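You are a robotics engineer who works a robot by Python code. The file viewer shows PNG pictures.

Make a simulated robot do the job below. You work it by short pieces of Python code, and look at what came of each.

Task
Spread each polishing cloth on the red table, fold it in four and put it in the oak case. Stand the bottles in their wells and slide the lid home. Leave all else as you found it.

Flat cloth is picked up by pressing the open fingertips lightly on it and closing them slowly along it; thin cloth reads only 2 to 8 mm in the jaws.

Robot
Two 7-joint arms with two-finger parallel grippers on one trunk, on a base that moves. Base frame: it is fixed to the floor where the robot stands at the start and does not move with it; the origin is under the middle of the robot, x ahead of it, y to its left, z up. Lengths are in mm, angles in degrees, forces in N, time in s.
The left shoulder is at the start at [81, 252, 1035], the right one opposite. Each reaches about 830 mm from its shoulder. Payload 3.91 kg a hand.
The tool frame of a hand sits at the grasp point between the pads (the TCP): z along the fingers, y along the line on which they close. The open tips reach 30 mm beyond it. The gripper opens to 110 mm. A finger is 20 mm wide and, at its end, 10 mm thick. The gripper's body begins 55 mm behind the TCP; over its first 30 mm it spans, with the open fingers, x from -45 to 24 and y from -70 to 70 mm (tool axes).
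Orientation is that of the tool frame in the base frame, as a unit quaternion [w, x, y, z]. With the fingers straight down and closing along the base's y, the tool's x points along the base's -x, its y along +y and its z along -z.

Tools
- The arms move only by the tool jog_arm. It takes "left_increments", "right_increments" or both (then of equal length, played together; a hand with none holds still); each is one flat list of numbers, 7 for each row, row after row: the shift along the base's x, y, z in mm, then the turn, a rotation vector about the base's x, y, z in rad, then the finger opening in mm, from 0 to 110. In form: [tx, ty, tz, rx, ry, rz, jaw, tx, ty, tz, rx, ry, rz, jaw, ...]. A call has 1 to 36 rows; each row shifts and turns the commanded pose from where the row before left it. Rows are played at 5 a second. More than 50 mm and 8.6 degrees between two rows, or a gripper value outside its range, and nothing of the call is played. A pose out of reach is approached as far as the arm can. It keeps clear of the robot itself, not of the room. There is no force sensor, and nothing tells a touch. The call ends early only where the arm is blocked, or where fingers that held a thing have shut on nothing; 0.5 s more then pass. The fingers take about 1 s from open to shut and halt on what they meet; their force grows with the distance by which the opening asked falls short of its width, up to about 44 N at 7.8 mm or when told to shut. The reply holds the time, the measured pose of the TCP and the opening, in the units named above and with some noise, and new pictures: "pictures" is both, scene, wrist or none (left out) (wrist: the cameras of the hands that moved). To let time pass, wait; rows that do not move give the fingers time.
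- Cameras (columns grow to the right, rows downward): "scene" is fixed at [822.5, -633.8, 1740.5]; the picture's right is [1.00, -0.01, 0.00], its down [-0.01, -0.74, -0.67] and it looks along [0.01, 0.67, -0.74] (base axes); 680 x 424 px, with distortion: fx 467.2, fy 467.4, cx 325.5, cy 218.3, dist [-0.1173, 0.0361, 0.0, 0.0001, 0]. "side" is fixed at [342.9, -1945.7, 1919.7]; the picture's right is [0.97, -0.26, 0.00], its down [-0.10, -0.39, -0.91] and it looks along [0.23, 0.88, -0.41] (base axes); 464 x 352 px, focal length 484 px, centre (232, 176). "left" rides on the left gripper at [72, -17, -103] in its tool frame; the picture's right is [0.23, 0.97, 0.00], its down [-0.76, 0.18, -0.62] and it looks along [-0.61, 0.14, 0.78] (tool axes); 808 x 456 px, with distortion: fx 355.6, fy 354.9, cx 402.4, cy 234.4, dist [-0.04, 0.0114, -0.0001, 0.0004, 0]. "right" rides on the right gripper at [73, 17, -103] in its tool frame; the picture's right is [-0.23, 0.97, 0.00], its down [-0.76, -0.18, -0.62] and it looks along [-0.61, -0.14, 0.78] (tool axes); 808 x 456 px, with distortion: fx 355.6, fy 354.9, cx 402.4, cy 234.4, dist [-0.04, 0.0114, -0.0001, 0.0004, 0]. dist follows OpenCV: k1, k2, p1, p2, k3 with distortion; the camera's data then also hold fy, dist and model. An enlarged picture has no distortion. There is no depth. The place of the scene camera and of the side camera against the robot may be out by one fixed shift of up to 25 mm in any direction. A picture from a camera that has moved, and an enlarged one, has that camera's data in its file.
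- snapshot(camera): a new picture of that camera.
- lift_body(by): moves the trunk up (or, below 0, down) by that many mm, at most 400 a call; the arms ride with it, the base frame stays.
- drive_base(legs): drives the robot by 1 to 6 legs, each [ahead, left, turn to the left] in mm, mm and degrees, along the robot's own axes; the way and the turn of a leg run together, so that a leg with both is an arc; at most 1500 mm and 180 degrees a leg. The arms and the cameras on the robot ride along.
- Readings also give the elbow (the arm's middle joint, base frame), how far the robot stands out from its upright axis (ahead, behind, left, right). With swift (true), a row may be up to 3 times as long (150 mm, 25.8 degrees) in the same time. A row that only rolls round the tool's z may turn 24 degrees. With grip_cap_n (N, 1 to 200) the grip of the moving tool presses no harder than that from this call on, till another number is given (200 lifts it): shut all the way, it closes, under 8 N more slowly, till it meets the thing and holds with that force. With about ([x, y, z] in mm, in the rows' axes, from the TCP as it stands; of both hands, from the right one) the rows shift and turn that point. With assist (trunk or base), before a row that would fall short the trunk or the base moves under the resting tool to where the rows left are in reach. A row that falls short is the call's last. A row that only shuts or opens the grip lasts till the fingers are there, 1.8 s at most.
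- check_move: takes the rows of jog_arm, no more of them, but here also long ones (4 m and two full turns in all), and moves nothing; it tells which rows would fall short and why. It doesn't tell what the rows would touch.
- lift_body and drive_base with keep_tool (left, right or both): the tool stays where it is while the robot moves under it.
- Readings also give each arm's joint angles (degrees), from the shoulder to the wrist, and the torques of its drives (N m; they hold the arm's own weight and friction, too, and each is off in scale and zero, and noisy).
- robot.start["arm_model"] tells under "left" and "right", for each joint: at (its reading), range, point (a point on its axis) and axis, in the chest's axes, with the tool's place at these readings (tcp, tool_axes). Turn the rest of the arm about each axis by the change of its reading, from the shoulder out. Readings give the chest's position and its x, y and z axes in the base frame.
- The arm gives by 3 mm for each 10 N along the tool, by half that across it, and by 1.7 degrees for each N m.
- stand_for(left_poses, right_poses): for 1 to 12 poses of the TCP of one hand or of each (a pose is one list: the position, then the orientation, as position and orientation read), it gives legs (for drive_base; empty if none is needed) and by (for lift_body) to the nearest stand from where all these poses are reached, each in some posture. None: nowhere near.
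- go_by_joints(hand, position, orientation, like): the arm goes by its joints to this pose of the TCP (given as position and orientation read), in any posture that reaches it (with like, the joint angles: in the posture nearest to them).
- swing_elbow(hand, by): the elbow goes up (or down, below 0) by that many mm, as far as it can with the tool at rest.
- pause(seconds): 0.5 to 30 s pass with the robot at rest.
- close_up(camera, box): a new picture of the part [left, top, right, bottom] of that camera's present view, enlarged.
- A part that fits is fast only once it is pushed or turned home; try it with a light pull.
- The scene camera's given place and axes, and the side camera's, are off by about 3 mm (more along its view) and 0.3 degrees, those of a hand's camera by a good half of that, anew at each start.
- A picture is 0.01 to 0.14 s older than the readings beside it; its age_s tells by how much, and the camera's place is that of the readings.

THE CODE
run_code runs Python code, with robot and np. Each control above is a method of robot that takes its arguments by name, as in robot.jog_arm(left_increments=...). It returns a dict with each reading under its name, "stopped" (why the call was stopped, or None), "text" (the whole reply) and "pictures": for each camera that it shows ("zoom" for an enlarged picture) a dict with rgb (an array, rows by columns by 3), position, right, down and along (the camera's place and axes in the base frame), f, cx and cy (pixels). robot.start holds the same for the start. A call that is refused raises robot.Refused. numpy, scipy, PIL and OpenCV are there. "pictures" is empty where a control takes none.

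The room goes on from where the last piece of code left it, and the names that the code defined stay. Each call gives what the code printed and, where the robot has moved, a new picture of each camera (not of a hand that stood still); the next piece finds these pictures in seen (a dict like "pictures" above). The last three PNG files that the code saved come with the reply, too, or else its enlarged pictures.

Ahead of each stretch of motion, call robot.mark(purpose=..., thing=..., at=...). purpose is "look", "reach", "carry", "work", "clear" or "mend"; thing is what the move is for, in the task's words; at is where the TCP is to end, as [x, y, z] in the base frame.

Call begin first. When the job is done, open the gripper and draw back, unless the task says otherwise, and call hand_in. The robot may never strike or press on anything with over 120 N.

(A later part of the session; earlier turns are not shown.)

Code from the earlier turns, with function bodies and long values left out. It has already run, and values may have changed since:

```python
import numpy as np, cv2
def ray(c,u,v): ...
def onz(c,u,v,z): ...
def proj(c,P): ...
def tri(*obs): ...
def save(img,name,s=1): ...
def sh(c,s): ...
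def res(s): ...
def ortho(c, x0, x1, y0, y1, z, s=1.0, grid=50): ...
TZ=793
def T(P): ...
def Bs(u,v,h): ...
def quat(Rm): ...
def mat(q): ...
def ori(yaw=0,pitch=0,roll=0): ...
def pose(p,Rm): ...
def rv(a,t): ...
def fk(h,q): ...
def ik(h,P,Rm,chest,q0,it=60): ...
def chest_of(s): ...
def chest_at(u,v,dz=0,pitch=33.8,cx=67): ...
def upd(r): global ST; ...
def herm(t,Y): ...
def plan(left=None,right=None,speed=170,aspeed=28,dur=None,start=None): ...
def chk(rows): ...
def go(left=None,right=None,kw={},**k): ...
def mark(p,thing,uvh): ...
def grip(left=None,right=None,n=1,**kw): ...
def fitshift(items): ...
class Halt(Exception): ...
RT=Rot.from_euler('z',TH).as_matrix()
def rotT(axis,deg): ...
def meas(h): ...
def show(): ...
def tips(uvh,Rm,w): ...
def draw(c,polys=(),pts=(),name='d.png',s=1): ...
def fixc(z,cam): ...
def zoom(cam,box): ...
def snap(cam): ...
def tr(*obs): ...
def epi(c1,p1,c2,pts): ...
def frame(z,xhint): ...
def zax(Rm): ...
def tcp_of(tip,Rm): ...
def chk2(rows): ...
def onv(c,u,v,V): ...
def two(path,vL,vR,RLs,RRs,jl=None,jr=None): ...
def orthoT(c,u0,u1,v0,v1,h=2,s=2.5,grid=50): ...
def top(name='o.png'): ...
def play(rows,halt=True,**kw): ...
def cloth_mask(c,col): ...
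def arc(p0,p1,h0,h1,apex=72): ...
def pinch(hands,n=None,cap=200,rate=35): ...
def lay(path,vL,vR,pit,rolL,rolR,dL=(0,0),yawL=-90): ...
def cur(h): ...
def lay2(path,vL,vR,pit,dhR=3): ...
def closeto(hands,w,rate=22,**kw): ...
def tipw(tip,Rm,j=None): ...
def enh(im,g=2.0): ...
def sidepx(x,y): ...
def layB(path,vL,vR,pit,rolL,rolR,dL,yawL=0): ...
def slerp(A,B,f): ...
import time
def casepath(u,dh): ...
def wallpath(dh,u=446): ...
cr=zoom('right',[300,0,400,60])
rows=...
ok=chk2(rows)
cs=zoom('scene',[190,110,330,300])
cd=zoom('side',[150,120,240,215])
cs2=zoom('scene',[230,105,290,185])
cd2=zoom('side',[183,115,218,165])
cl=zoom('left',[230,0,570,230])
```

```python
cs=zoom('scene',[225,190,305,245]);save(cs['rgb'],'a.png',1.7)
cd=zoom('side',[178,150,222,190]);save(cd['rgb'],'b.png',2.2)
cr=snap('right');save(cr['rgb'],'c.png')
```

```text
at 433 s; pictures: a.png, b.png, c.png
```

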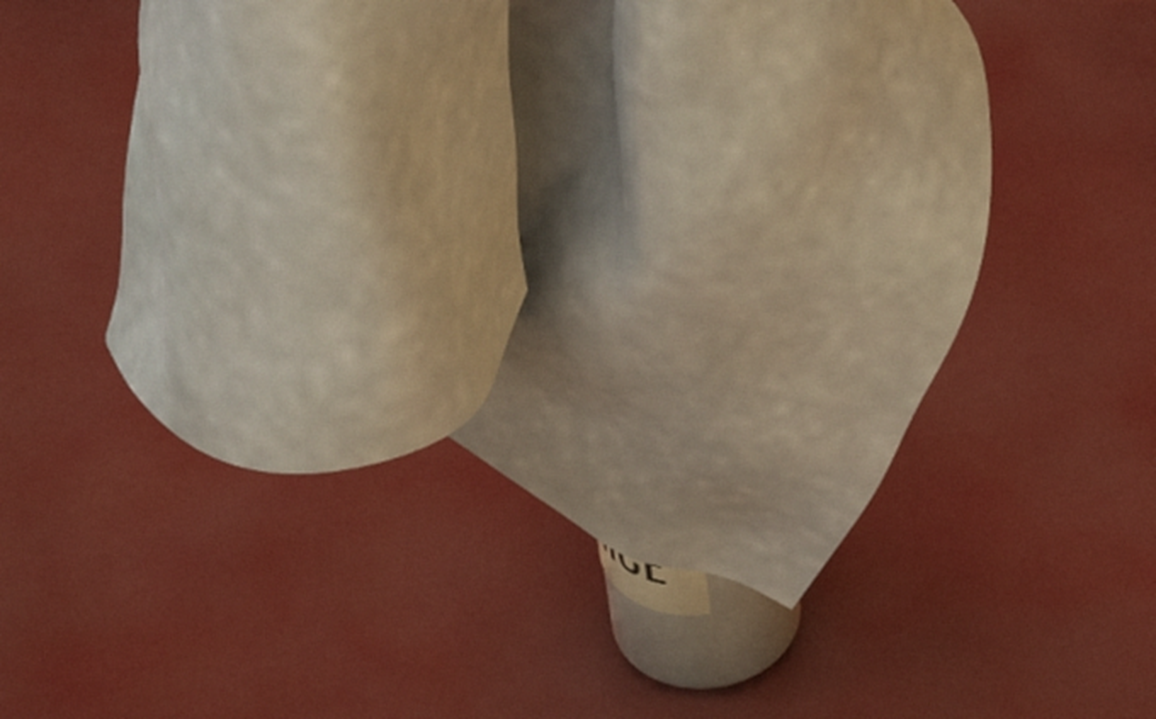

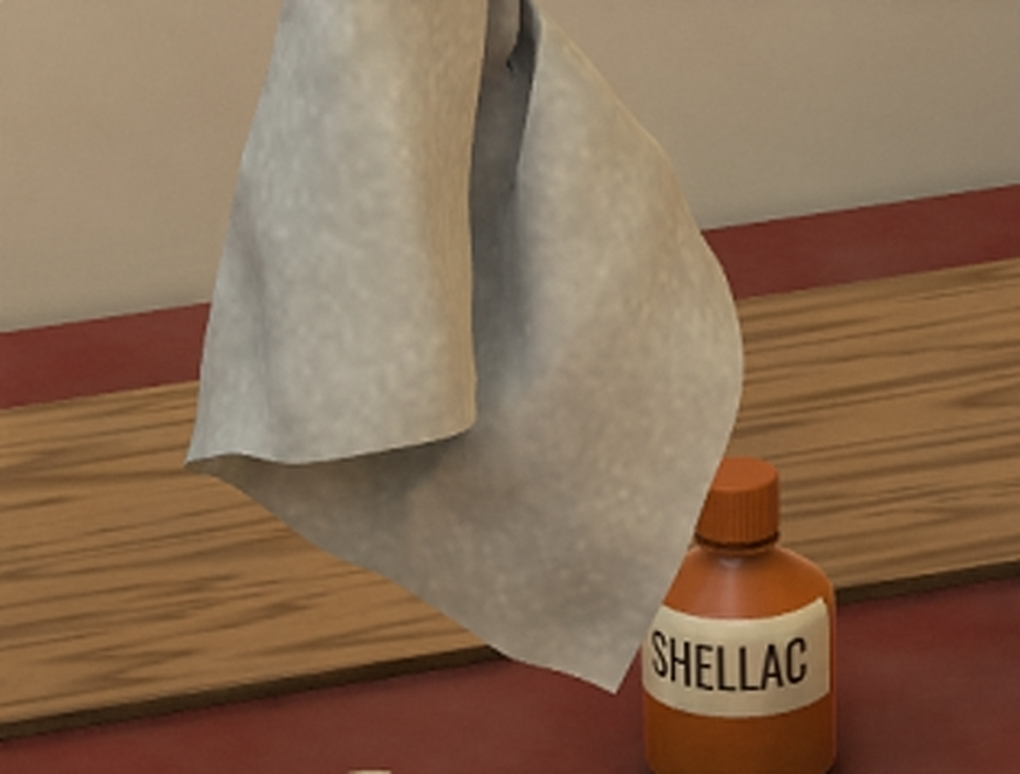

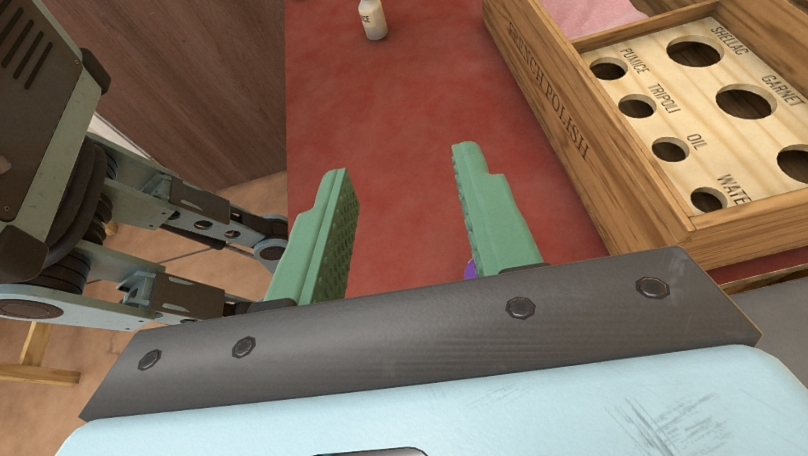

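```python
print('corner',end=' ');tr((cs,527/1.7,290/1.7),(cd,476/2.2,385/2.2))
print('corner',end=' ');tr((cs,527/1.7,290/1.7),(cd,475/2.2,420/2.2))
print('left',end=' ');tr((cs,106/1.7,340/1.7),(cd,186/2.2,463/2.2))
Pd=np.array([(186,463),(240,455),(300,463),(400,446),(460,433),(475,420),(476,385),(470,230),(485,50)])/2.2
for p in [(150,410),(220,460),(300,474),(400,458),(450,435),(485,395),(505,340),(527,290),(517,220),(510,100),(508,10)]:
    b=epi(cs,(p[0]/1.7,p[1]/1.7),cd,Pd);print(p,np.round(b[0]),round(b[1],1),np.round(b[2]*2.2))
```

```text
corner [155.3 380.  258. ] [0.7, 0.7]
corner [156.  389.2 246.4] [1.1, 1.1]
left [ 90.2 391.9 243.9] [1.4, 1.4]
(150, 410) [100. 365. 255.] 0.0 [264. 458.]
(220, 460) [111. 349. 260.] 0.0 [331. 458.]
(300, 474) [122. 342. 264.] 0.1 [390. 448.]
(400, 458) [137. 343. 264.] 0.0 [451. 435.]
(450, 435) [144. 346. 265.] 0.5 [473. 421.]
(485, 395) [148. 360. 258.] 0.9 [473. 422.]
(505, 340) [152. 377. 250.] 0.0 [468. 426.]
(527, 290) [155. 397. 240.] 0.0 [456. 434.]
(517, 220) [153. 425. 226.] 0.0 [412. 443.]
(510, 100) [151. 475. 202.] 0.0 [344. 456.]
(508, 10) [150. 515. 184.] 0.0 [294. 462.]
at 433 s; pictures: none, as the robot has not moved
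```

```python
mark('work','white polishing cloth: let it hang straight',(175,415,455))
for rl in(-75,-65,-55):
    rows=plan(left=[tipw((175,385,445),ori(yaw=-90,roll=rl,pitch=5))],aspeed=38)
    if chk2(rows): play(rows);break
show()
time.sleep(1.5)
cs=zoom('scene',[190,110,330,300]);save(cs['rgb'],'a.png',1.5)
cl=snap('left');save(cl['rgb'],'b.png')
cd=zoom('side',[150,120,240,215]);save(cd['rgb'],'c.png',2)
```

```text
11 every row is in reach
left uvh [172.6 414.  452.6] err [-0.5  0.  -0.1] z [0.06, -0.97, -0.25] y [1.0, 0.05, 0.06] w 2.1 q [ 96.  56. -70. 110. 140. -43. -53.] elb [-38.8 819.9 423.9] tq [14.1  0.8  9.3 -1.3  0.5  0.5 -0.1]
right uvh [166.2   1.9 249.8] err  z [0.09, 0.92, -0.38] y [0.99, -0.1, -0.0] w 42.4 q [ 76.  74. -76.  96. -28.  60. -92.] elb [-140.7 -254.5  392.2] tq [11.8  6.3  9.3  2.2  0.8  0.1 -0.1]
t 435.6 base [287.5, -133.7, 7.0] chest [-268.4  310.   446.2] [0.96, 0.12, -0.24]
at 438 s; pictures: scene, left, side, a.png, b.png, c.png
```

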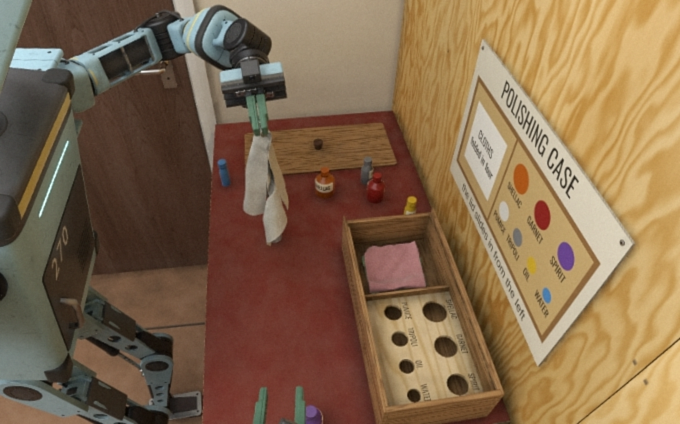

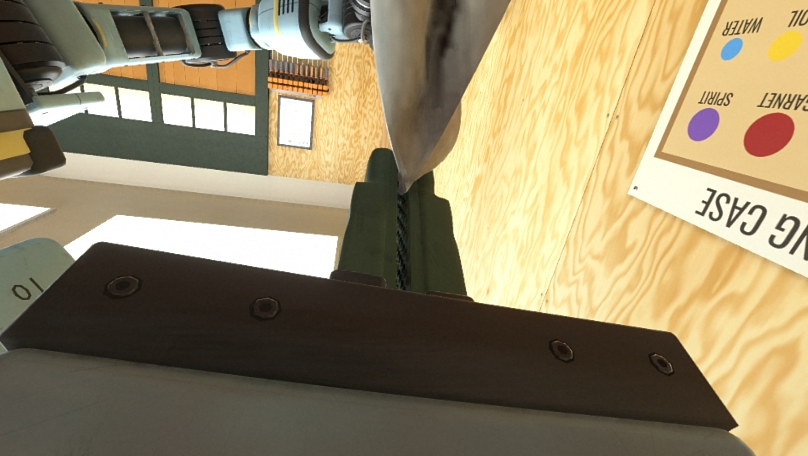

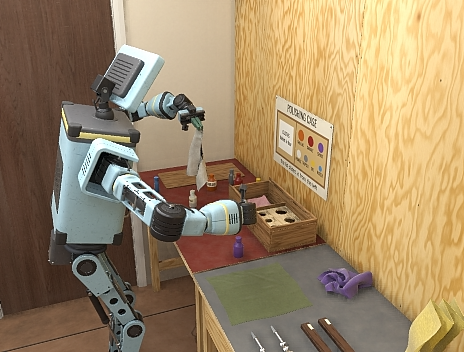

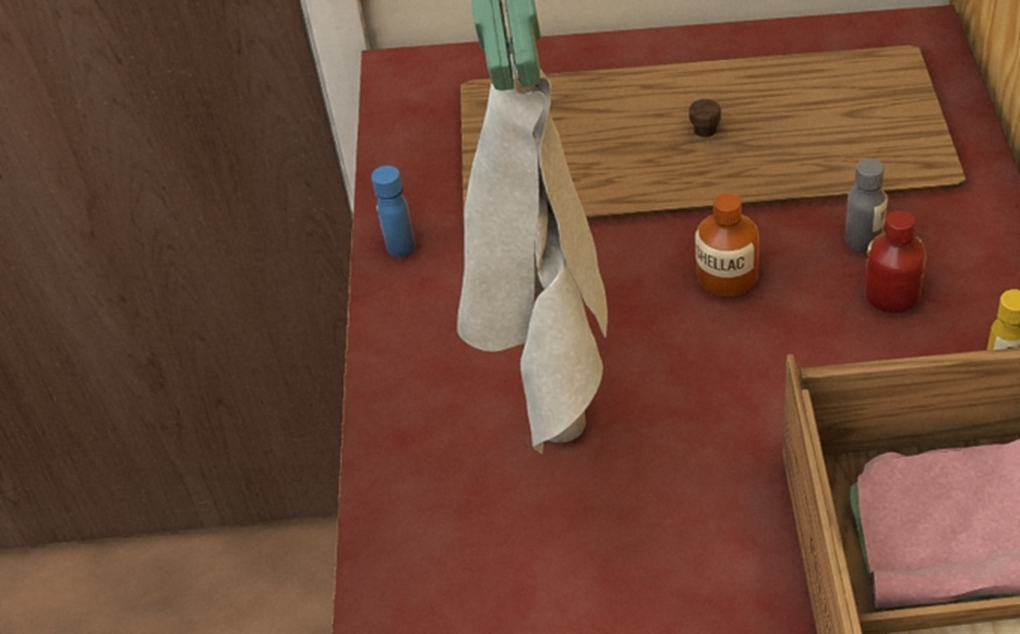

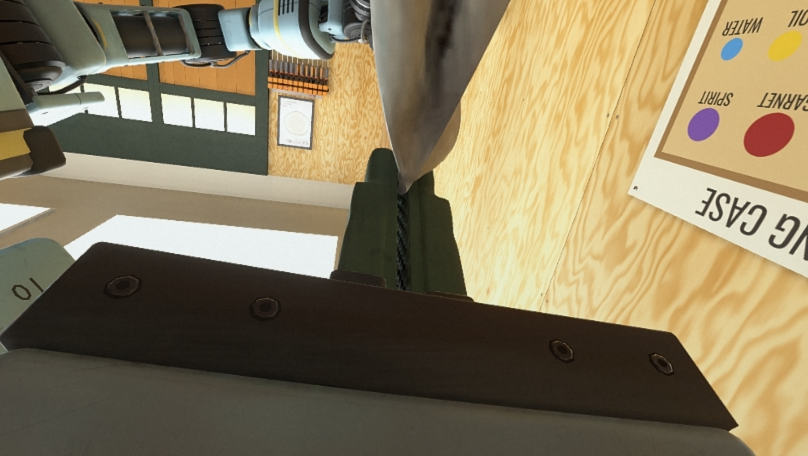

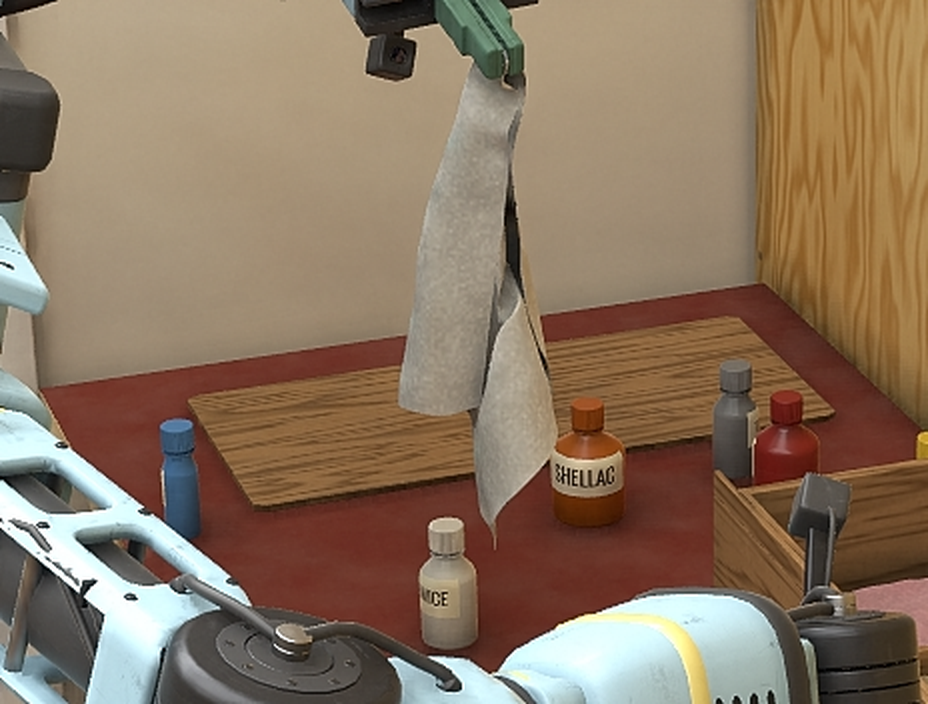

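```python
cs=zoom('scene',[235,165,305,250]);save(cs['rgb'],'a.png',2)
cd=zoom('side',[178,140,222,198]);save(cd['rgb'],'b.png',2.6)
cs3=zoom('scene',[240,125,290,180]);save(cs3['rgb'],'c.png',1.6)
```

```text
at 438 s; pictures: a.png, b.png, c.png
```

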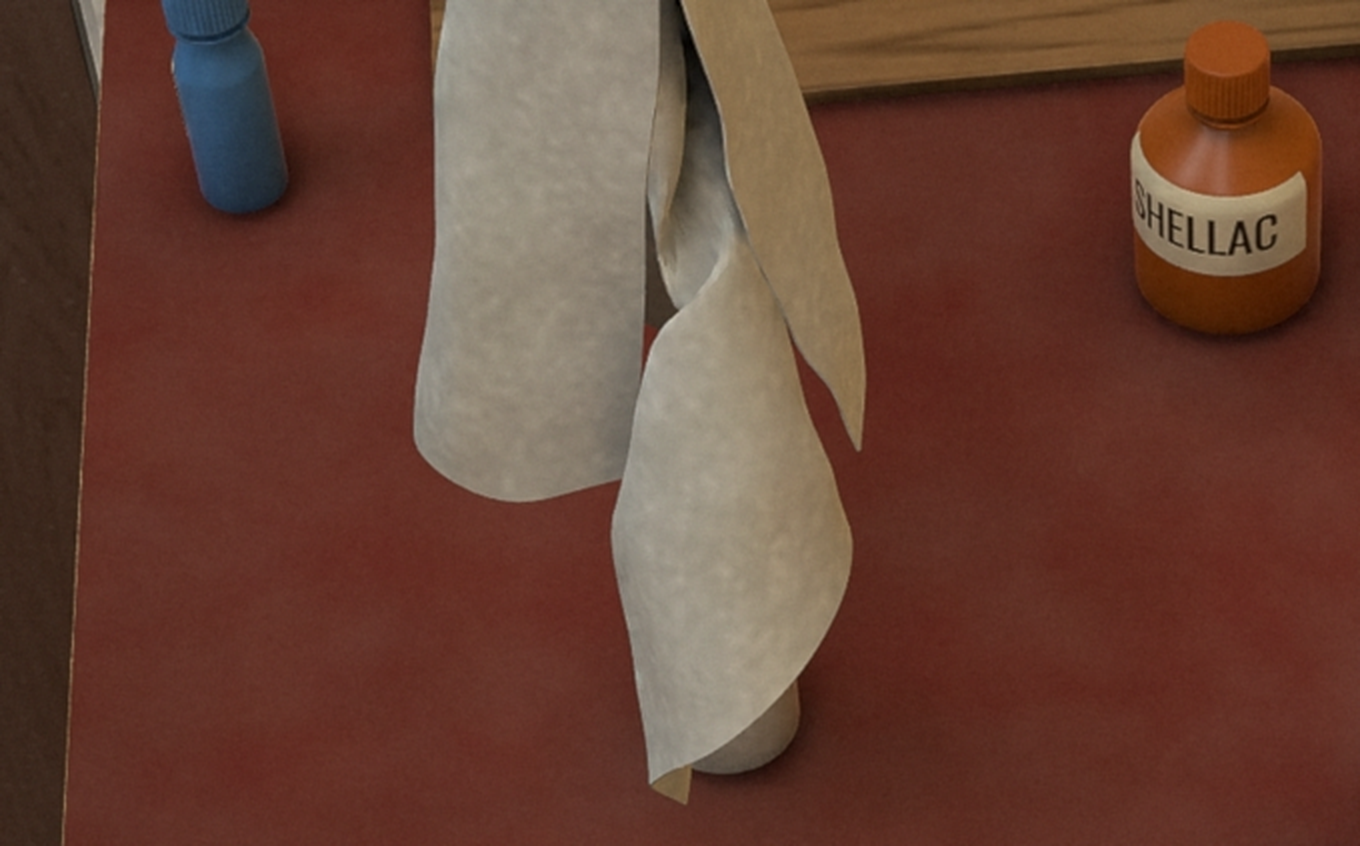

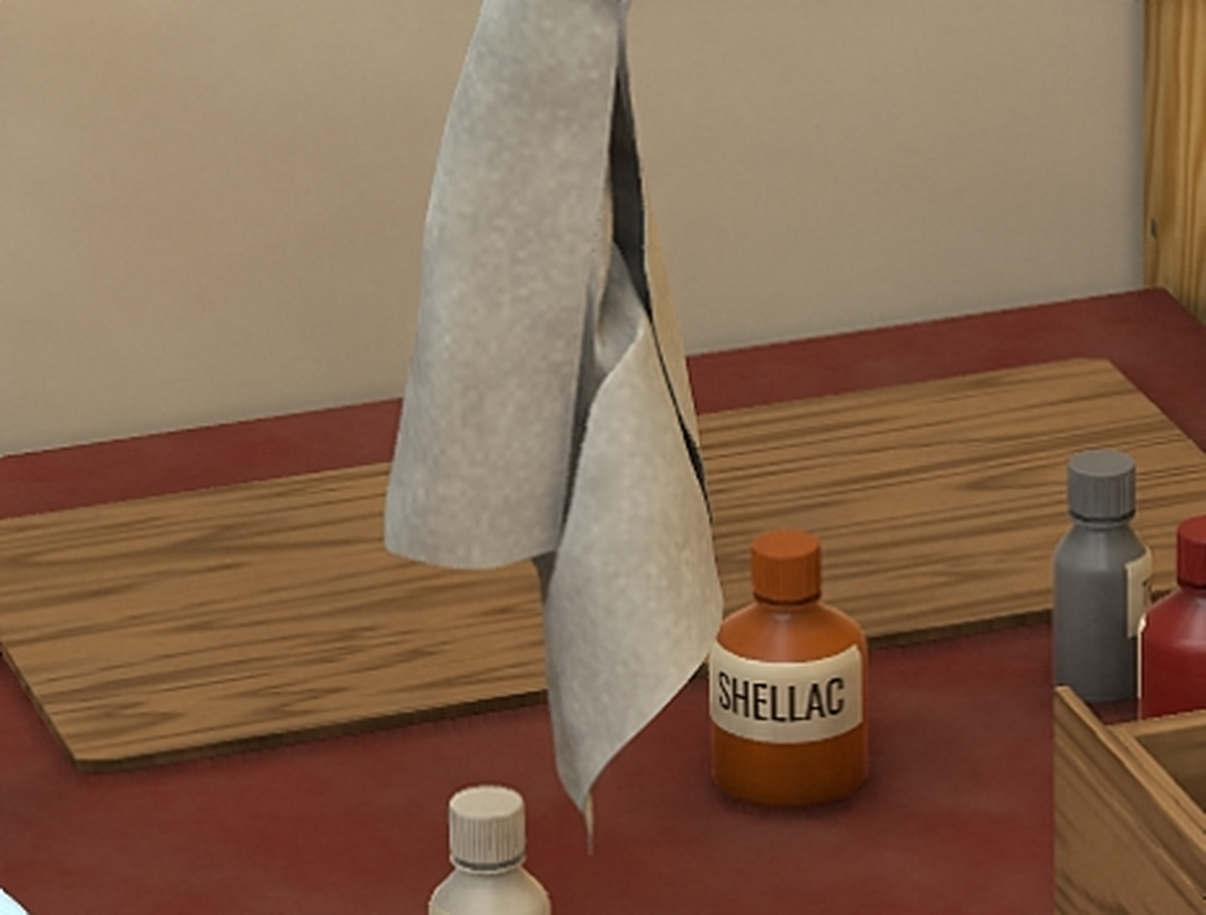

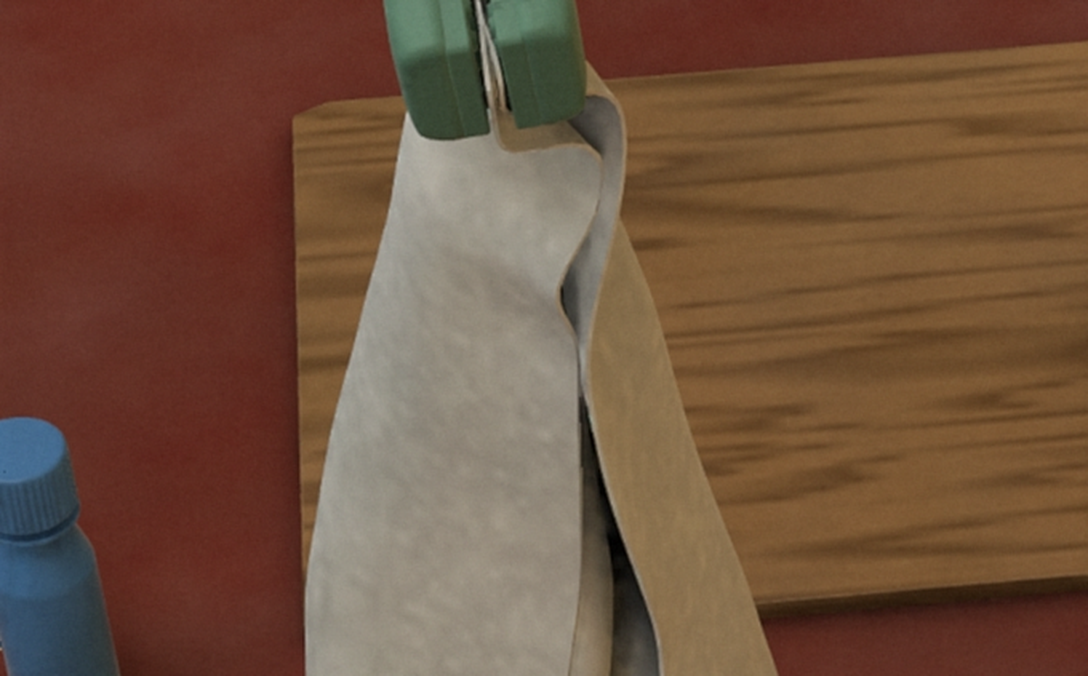

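```python
Pd=np.array([(622,40),(640,190),(655,320),(690,430),(712,520),(722,600)])/2.6
for p in [(682,0),(715,80),(728,170),(745,235),(790,330),(825,385),(860,450)]:
    b=epi(cs,(p[0]/2,p[1]/2),cd,Pd);print(p,np.round(b[0]),round(b[1],1),np.round(b[2]*2.6))
print('K',end=' ');tr((cs,687/2,803/2),(cd,591/2.6,855/2.6))
print('Kb',end=' ');tr((cs,852/2,545/2),(cd,722/2.6,615/2.6))
print('apex',end=' ');tr((cs,735/2,235/2),(cd,645/2.6,320/2.6))
print('lobe',end=' ');tr((cs,415/2,440/2),(cd,385/2.6,548/2.6))
for h in (180,200,220,240,260): print(h,np.round(T(onz(cs,860/2,450/2,TZ+h))))
```

```text
(682, 0) [183. 409. 351.] 0.0 [631. 114.]
(715, 80) [188. 416. 324.] 0.1 [640. 192.]
(728, 170) [188. 412. 304.] 0.1 [648. 263.]
(745, 235) [190. 413. 286.] 0.1 [656. 322.]
(790, 330) [197. 411. 259.] 0.1 [682. 406.]
(825, 385) [203. 416. 238.] 0.0 [699. 467.]
(860, 450) [209. 422. 211.] 0.0 [715. 540.]
K [163.4 400.4 127.6] [1.2, 1.2]
Kb [206.4 410.7 193.2] [1.0, 1.0]
apex [187.7 413.  286.3] [0.7, 0.7]
lobe [115.4 431.7 219. ] [2.2, 2.2]
180 [210. 451. 180.]
200 [209. 432. 200.]
220 [209. 414. 220.]
240 [209. 395. 240.]
260 [209. 376. 260.]
at 438 s; pictures: none, as the robot has not moved
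```

```python
mark('reach','white polishing cloth: neighbouring corner',(215,330,228))
Rs=frame([-0.08,0.99,-0.08],[0,0,1])
print(np.round(zax(Rs),2))
rows=plan(right=[((218,315,232),Rs,28)],speed=160)
if chk2(rows): play(rows)
show()
cr=snap('right');save(cr['rgb'],'a.png')
cr=zoom('right',[300,0,520,200]);save(cr['rgb'],'b.png',1.5)
cs=zoom('scene',[235,165,305,250]);save(cs['rgb'],'c.png',1.5)
```

```text
[-0.1  1.  -0.1]
10 every row is in reach
left uvh [172.1 413.7 452.7] err [-0.9 -0.2  0. ] z [0.06, -0.97, -0.25] y [1.0, 0.05, 0.06] w 2.1 q [ 96.  56. -70. 110. 140. -43. -53.] elb [-38.8 819.9 423.9] tq [14.   0.6  9.1 -1.4  0.4  0.5 -0.1]
right uvh [217.5 315.4 232.7] err [-0.5  0.4  0.7] z [-0.08, 0.99, -0.08] y [1.0, 0.08, 0.0] w 29.4 q [ 73.  30. -76.  82. -26.  45. -94.] elb [ 13.8 -85.9 293. ] tq [17.1  1.5  8.8  3.9  0.8  0.2 -0.2]
t 440.3 base [287.5, -133.7, 7.0] chest [-268.6  310.   446.3] [0.96, 0.12, -0.24]
at 440 s; pictures: scene, right, side, a.png, b.png, c.png
```

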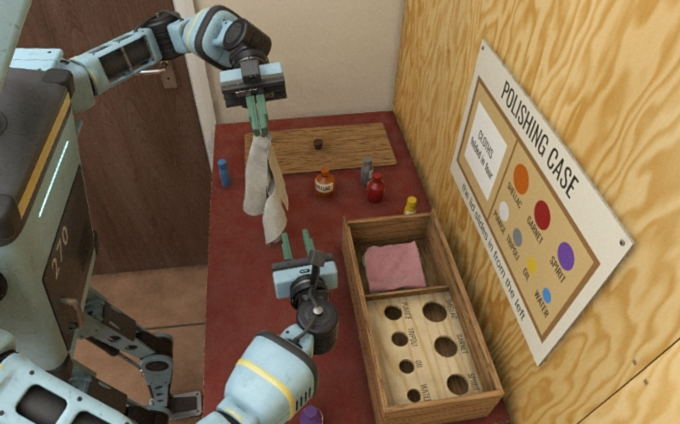

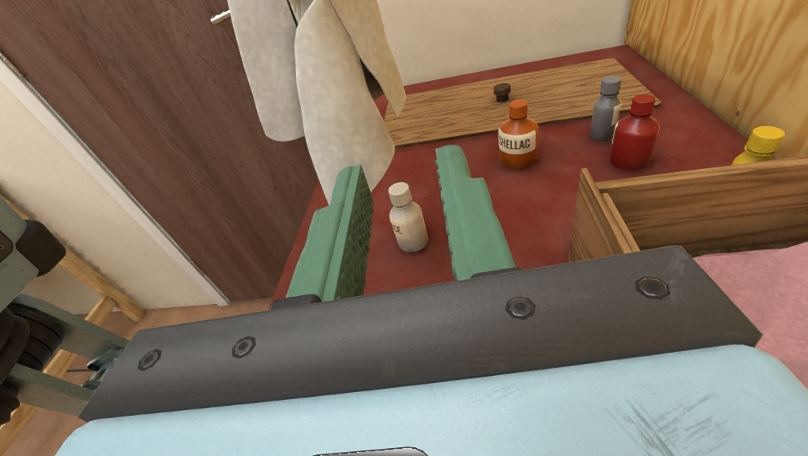

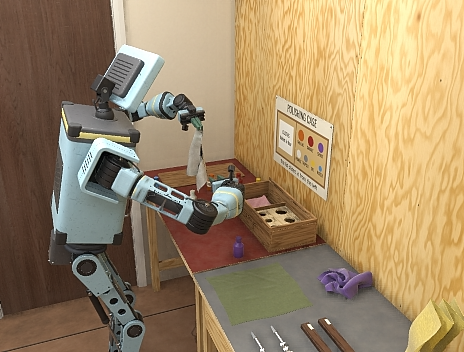

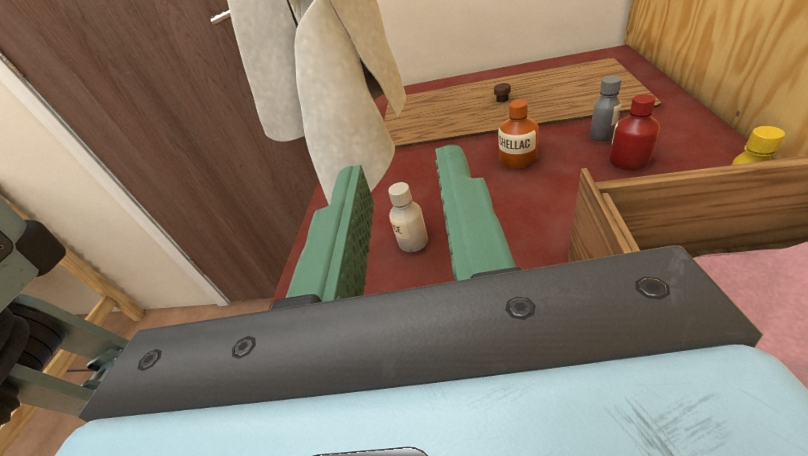

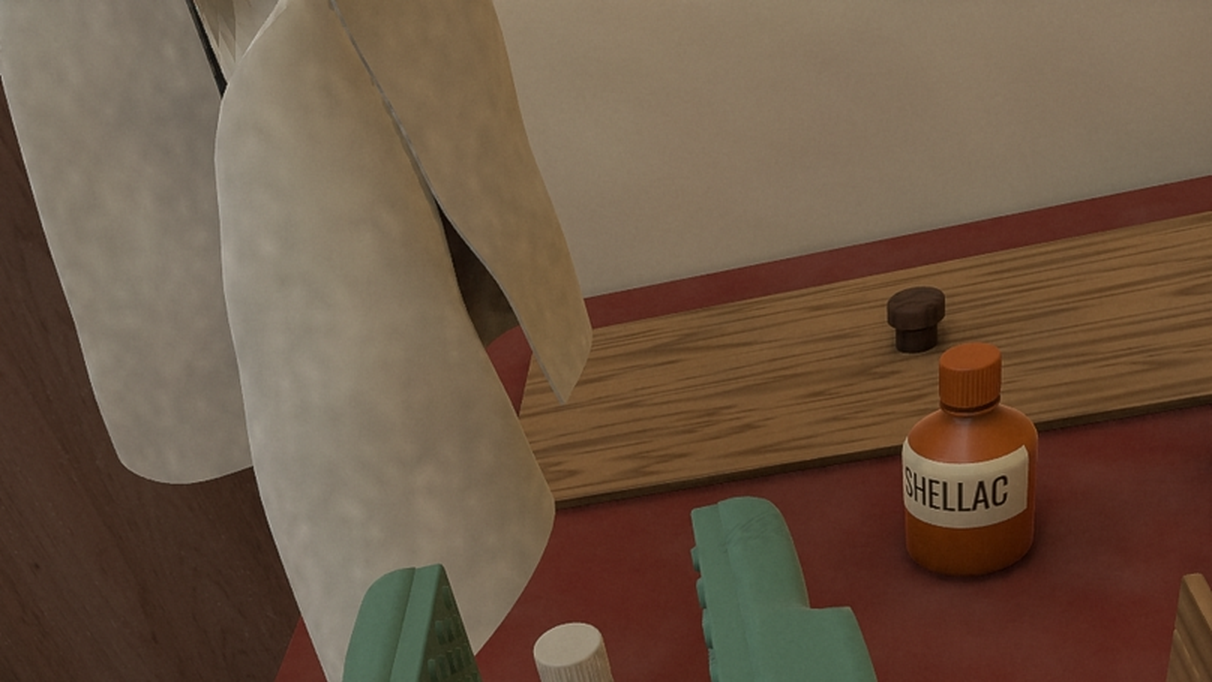

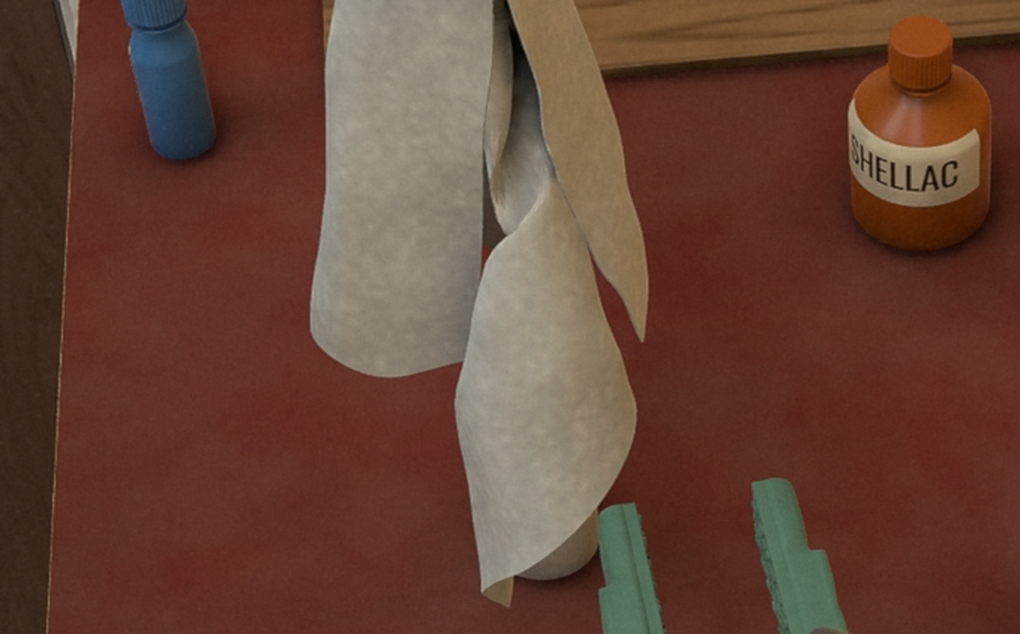

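```python
k=1.5
print('P',end=' ');tr((cs,644/k,342/k),(cr,566/k,403/k))
Pr=np.array([(330,0),(400,130),(440,205),(490,275),(530,345),(566,403)])/k
for p in [(560,185),(592,255),(610,283),(625,305)]:
    b=epi(cs,(p[0]/k,p[1]/k),cr,Pr);print('edge1',p,np.round(b[0]),round(b[1],1))
Pr=np.array([(566,403),(592,340),(565,235),(520,120)])/k
for p in [(647,315),(648,280),(643,235)]:
    b=epi(cs,(p[0]/k,p[1]/k),cr,Pr);print('edge3',p,np.round(b[0]),round(b[1],1))
Pr=np.array([(440,205),(460,295),(487,350),(520,420),(553,500),(548,550)])/k
for p in [(596,275),(604,320),(620,365),(636,410)]:
    b=epi(cs,(p[0]/k,p[1]/k),cr,Pr);print('cone',p,np.round(b[0]),round(b[1],1))
p,Rm=meas('right');draw(cs,tips(T(p),Rm,29.4),name='a.png')
```

```text
P [208.8 403.3 229.4] [0.3, 0.3]
edge1 (560, 185) [190. 415. 281.] 0.0
edge1 (592, 255) [197. 404. 264.] 0.3
edge1 (610, 283) [201. 389. 268.] 0.1
edge1 (625, 305) [204. 373. 276.] 0.0
edge3 (647, 315) [210. 414. 229.] 0.0
edge3 (648, 280) [211. 427. 228.] 0.0
edge3 (643, 235) [211. 430. 244.] 0.0
cone (596, 275) [197. 404. 256.] 0.0
cone (604, 320) [198. 409. 234.] 0.0
cone (620, 365) [201. 405. 219.] 0.0
cone (636, 410) [205. 390. 217.] 0.0
at 440 s; pictures: a.png
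```

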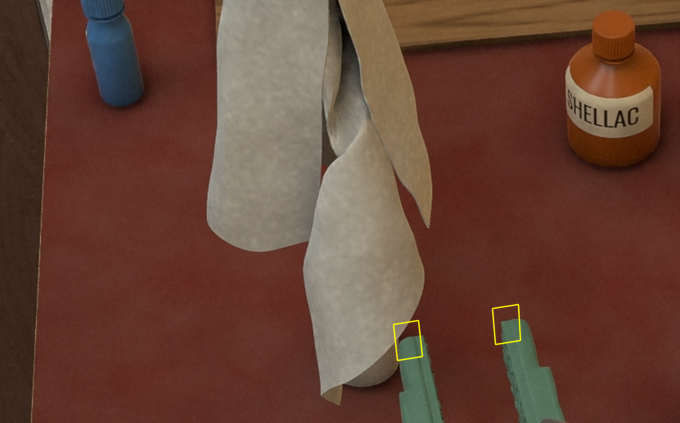

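```python
show()
cs=zoom('scene',[265,215,335,265]);cd=zoom('side',[195,165,240,200])
p,Rm=meas('right')
a=draw(cs,tips(T(p),Rm,29.4),name='a.png',s=1.5);b=draw(cd,tips(T(p),Rm,29.4),name='b.png',s=2.2)
```

```text
left uvh [172.1 413.7 452.7] err [-0.9 -0.2  0. ] z [0.06, -0.97, -0.25] y [1.0, 0.05, 0.06] w 2.1 q [ 96.  56. -70. 110. 140. -43. -53.] elb [-38.8 819.9 423.9] tq [14.   0.6  9.1 -1.4  0.4  0.5 -0.1]
right uvh [217.5 315.4 232.7] err [-0.5  0.4  0.7] z [-0.08, 0.99, -0.08] y [1.0, 0.08, 0.0] w 29.4 q [ 73.  30. -76.  82. -26.  45. -94.] elb [ 13.8 -85.9 293. ] tq [17.1  1.5  8.8  3.9  0.8  0.2 -0.2]
t 440.3 base [287.5, -133.7, 7.0] chest [-268.6  310.   446.3] [0.96, 0.12, -0.24]
at 440 s; pictures: a.png, b.png
```

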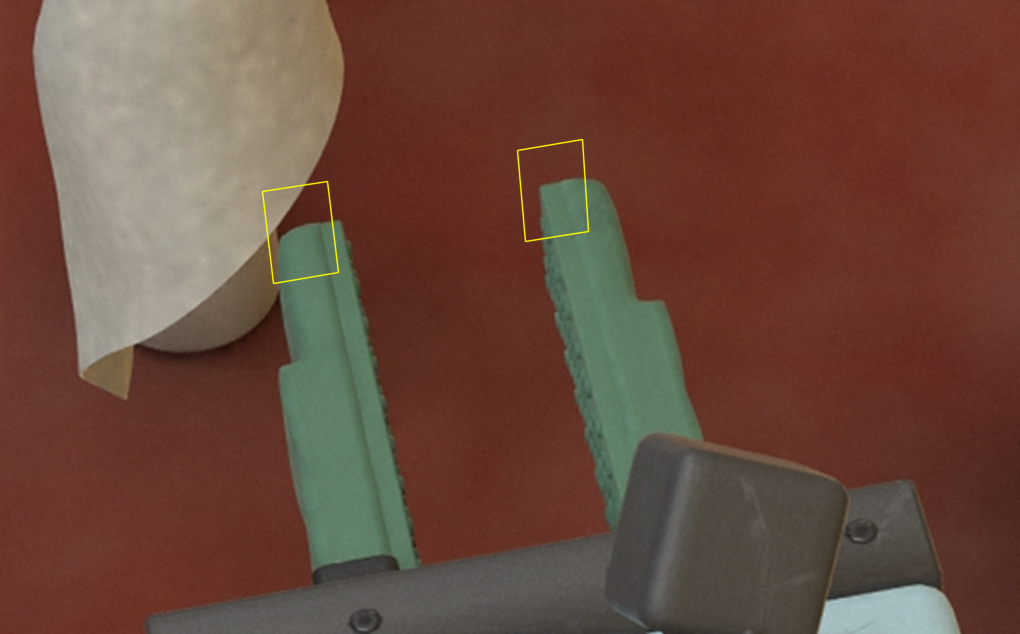

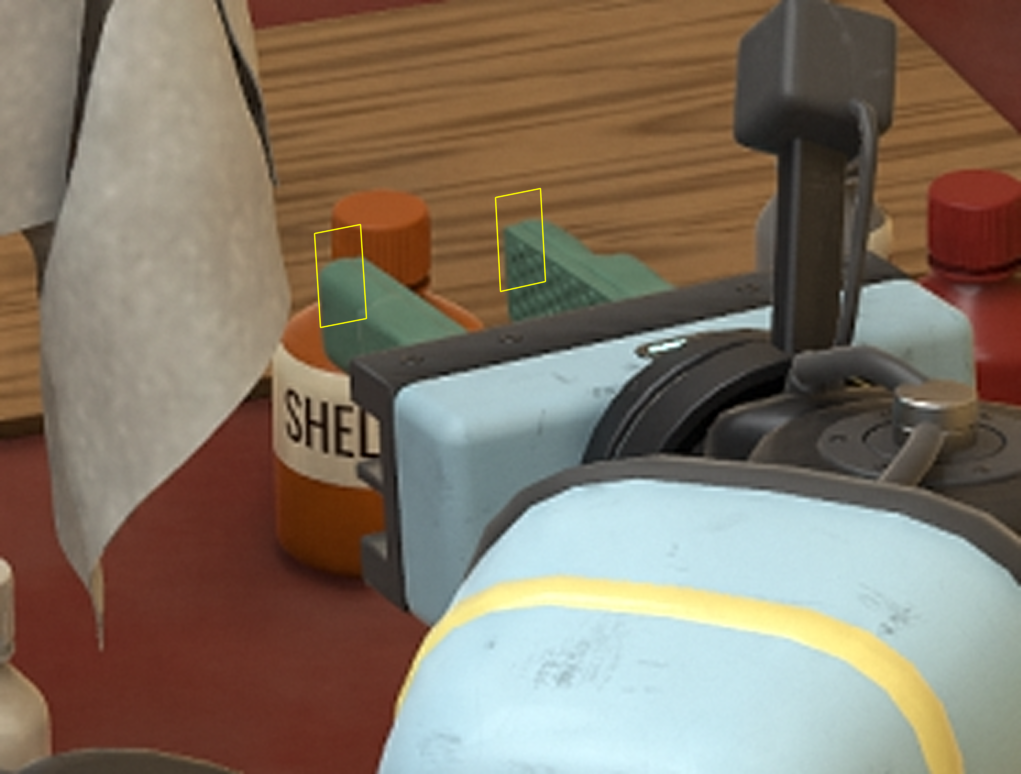

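```python
t1=tr((cs,540/1.5,187/1.5),(cd,506/2.2,229/2.2));t0=tr((cs,517/1.5,151/1.5),(cd,496/2.2,198/2.2));dR=t1-t0;print('true-told',dR)
cs=zoom('scene',[235,165,305,250])
crr=dict(cr);crr['position']=np.array(cr['position'])+(Bs(*dR)-Bs(0,0,0))
P=tr((cs,644/1.5,342/1.5),(crr,566/1.5,403/1.5));print('P told frame',P-dR)
cd=zoom('side',[195,165,240,200]);print('side edge end',end=' ');tr((cs,644/1.5,342/1.5),(cd,279/2.2,186/2.2))
Pr=np.array([(440,205),(460,295),(487,350),(520,420),(553,500),(548,550)])/1.5
for p_ in [(596,275),(604,320),(620,365),(636,410)]:
    b=epi(cs,(p_[0]/1.5,p_[1]/1.5),crr,Pr);print('cone',np.round(b[0]-dR),round(b[1],1))
Pr=np.array([(330,0),(400,130),(440,205),(490,275),(530,345),(566,403)])/1.5
for p_ in [(560,185),(592,255),(610,283),(625,305)]:
    b=epi(cs,(p_[0]/1.5,p_[1]/1.5),crr,Pr);print('edge1',np.round(b[0]-dR),round(b[1],1))
```

```text
[232.1 345.8 233.1] [0.7, 0.7]
[229.6 346.7 240.2] [0.1, 0.1]
true-told [ 2.5 -0.9 -7.1]
[208.9 415.6 216.3] [0.3, 0.3]
P told frame [206.4 416.5 223.5]
side edge end [207.9 414.7 218.1] [1.0, 1.0]
cone [195. 415. 254.] 0.0
cone [196. 418. 233.] 0.0
cone [199. 415. 217.] 0.0
cone [202. 402. 211.] 0.0
edge1 [188. 424. 280.] 0.0
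edge1 [195. 417. 259.] 0.2
edge1 [198. 402. 263.] 0.0
edge1 [202. 382. 275.] 0.0
at 440 s; pictures: 660_zoom.png, 661_zoom.png
```

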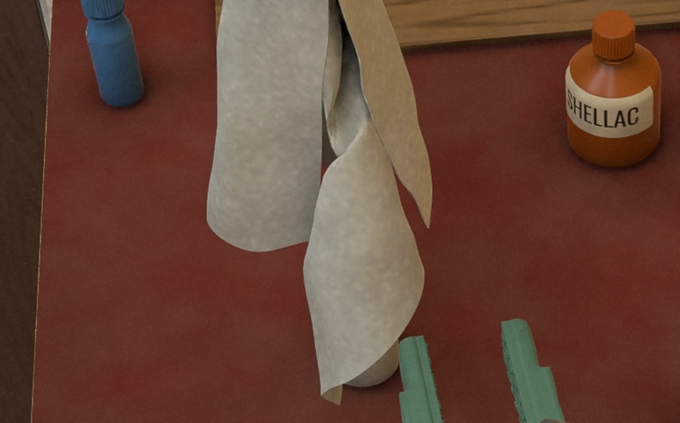

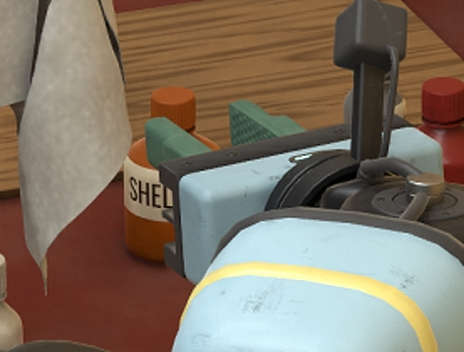

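```python
Rs2=frame([0.0,1,-0.03],[-0.3,0,0.95])
print(np.round(RT.T@Rs2,2) if np.shape(RT)==(3,3) else '')
rows=plan(right=[tipw((211.5,404,236),Rs2,22)],speed=80)
if chk2(rows): play(rows)
show()
cr=zoom('right',[300,20,520,200]);save(cr['rgb'],'b.png',1.5)
cs=zoom('scene',[255,185,315,235]);save(cs['rgb'],'a.png',1.7)
```

```text
[[-0.3  0.9 -0. ]
 [ 0.   0.   1. ]
 [ 0.9  0.3 -0. ]]
4 every row is in reach
left uvh [172.2 413.7 452.7] err [-0.8 -0.2  0. ] z [0.06, -0.97, -0.25] y [1.0, 0.05, 0.06] w 2.1 q [ 96.  56. -70. 110. 140. -43. -53.] elb [-38.8 819.9 423.9] tq [14.1  0.5  9.1 -1.2  0.5  0.5 -0.1]
right uvh [211.1 374.9 238.1] err [-0.4  0.8  1.2] z [-0.0, 1.0, -0.03] y [0.95, 0.01, 0.3] w 23.4 q [  68.   24.  -72.   84.  -33.   35. -108.] elb [ 13.9 -51.7 266.9] tq [17.6  0.4  8.2  4.8  0.6  0.1 -0.1]
t 441.4 base [287.5, -133.7, 7.0] chest [-268.5  310.   446.3] [0.96, 0.12, -0.24]
at 442 s; pictures: scene, right, side, b.png, a.png
```

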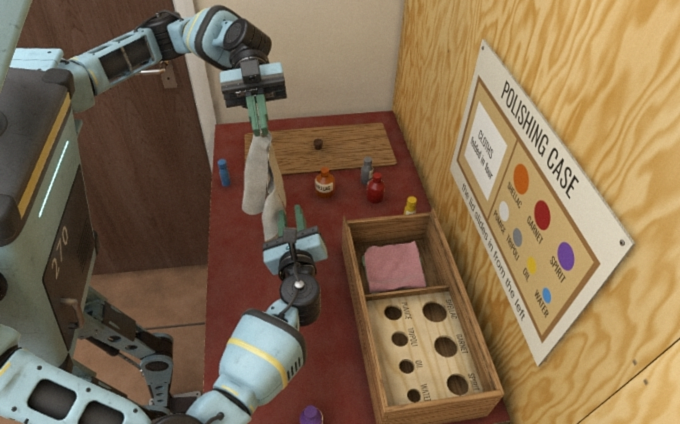

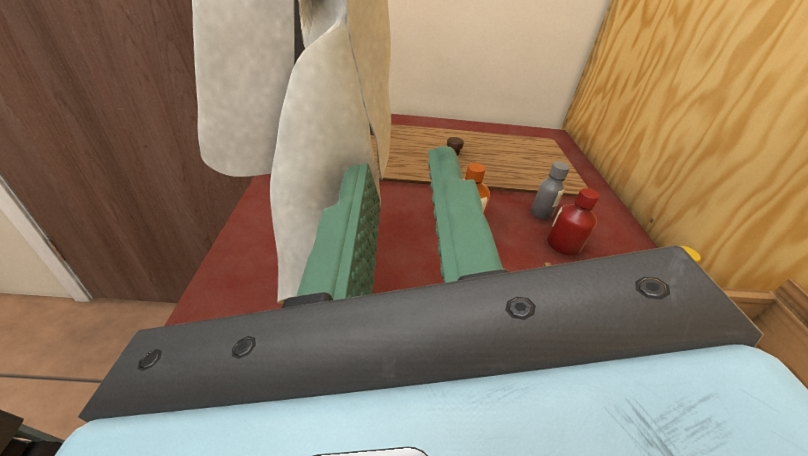

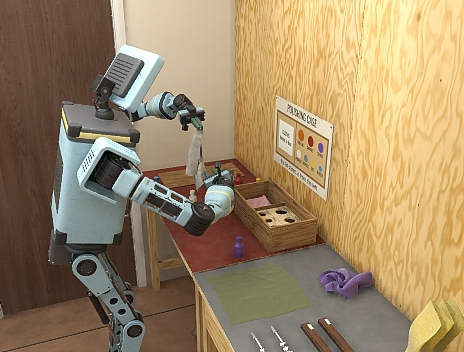

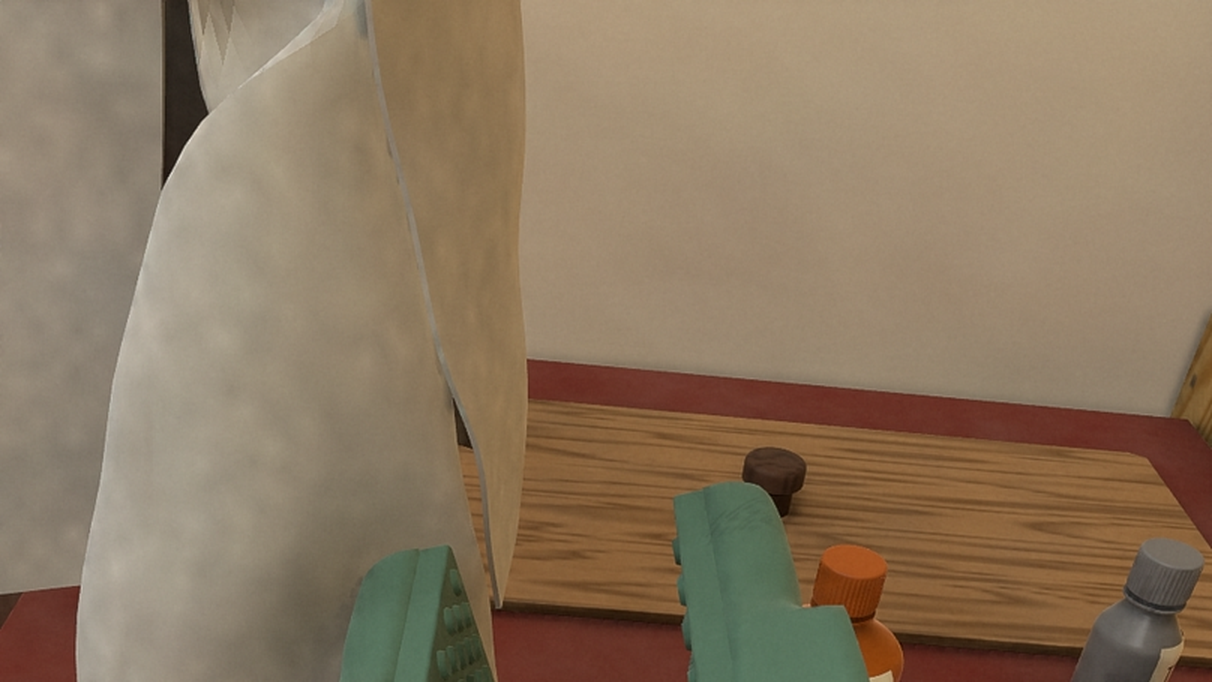

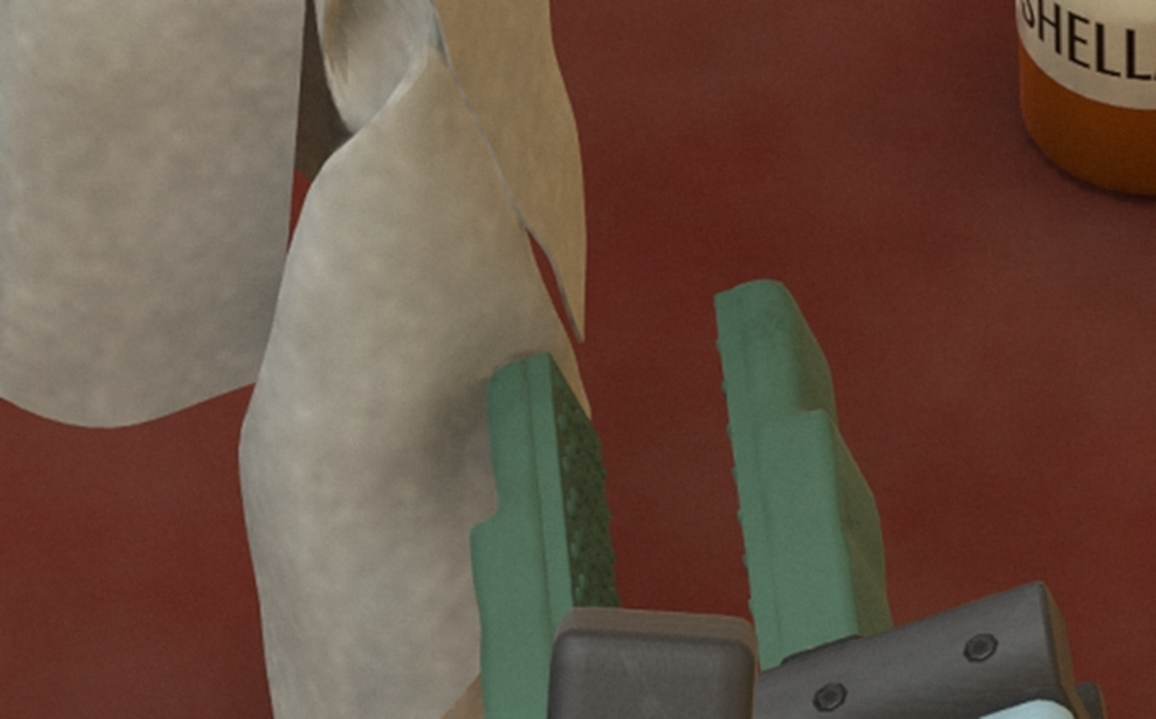

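```python
def shifted(c,d):
    c=dict(c);c['position']=np.array(c['position'])+(Bs(*d)-Bs(0,0,0));return c
cr=zoom('right',[320,90,460,230]);save(cr['rgb'],'b.png',1.5)
cs=zoom('scene',[265,195,305,225]);save(cs['rgb'],'a.png',1.7)
cd=zoom('side',[190,160,222,190]);save(cd['rgb'],'c.png',2.2)
```

```text
at 443 s; pictures: b.png, a.png, c.png
```

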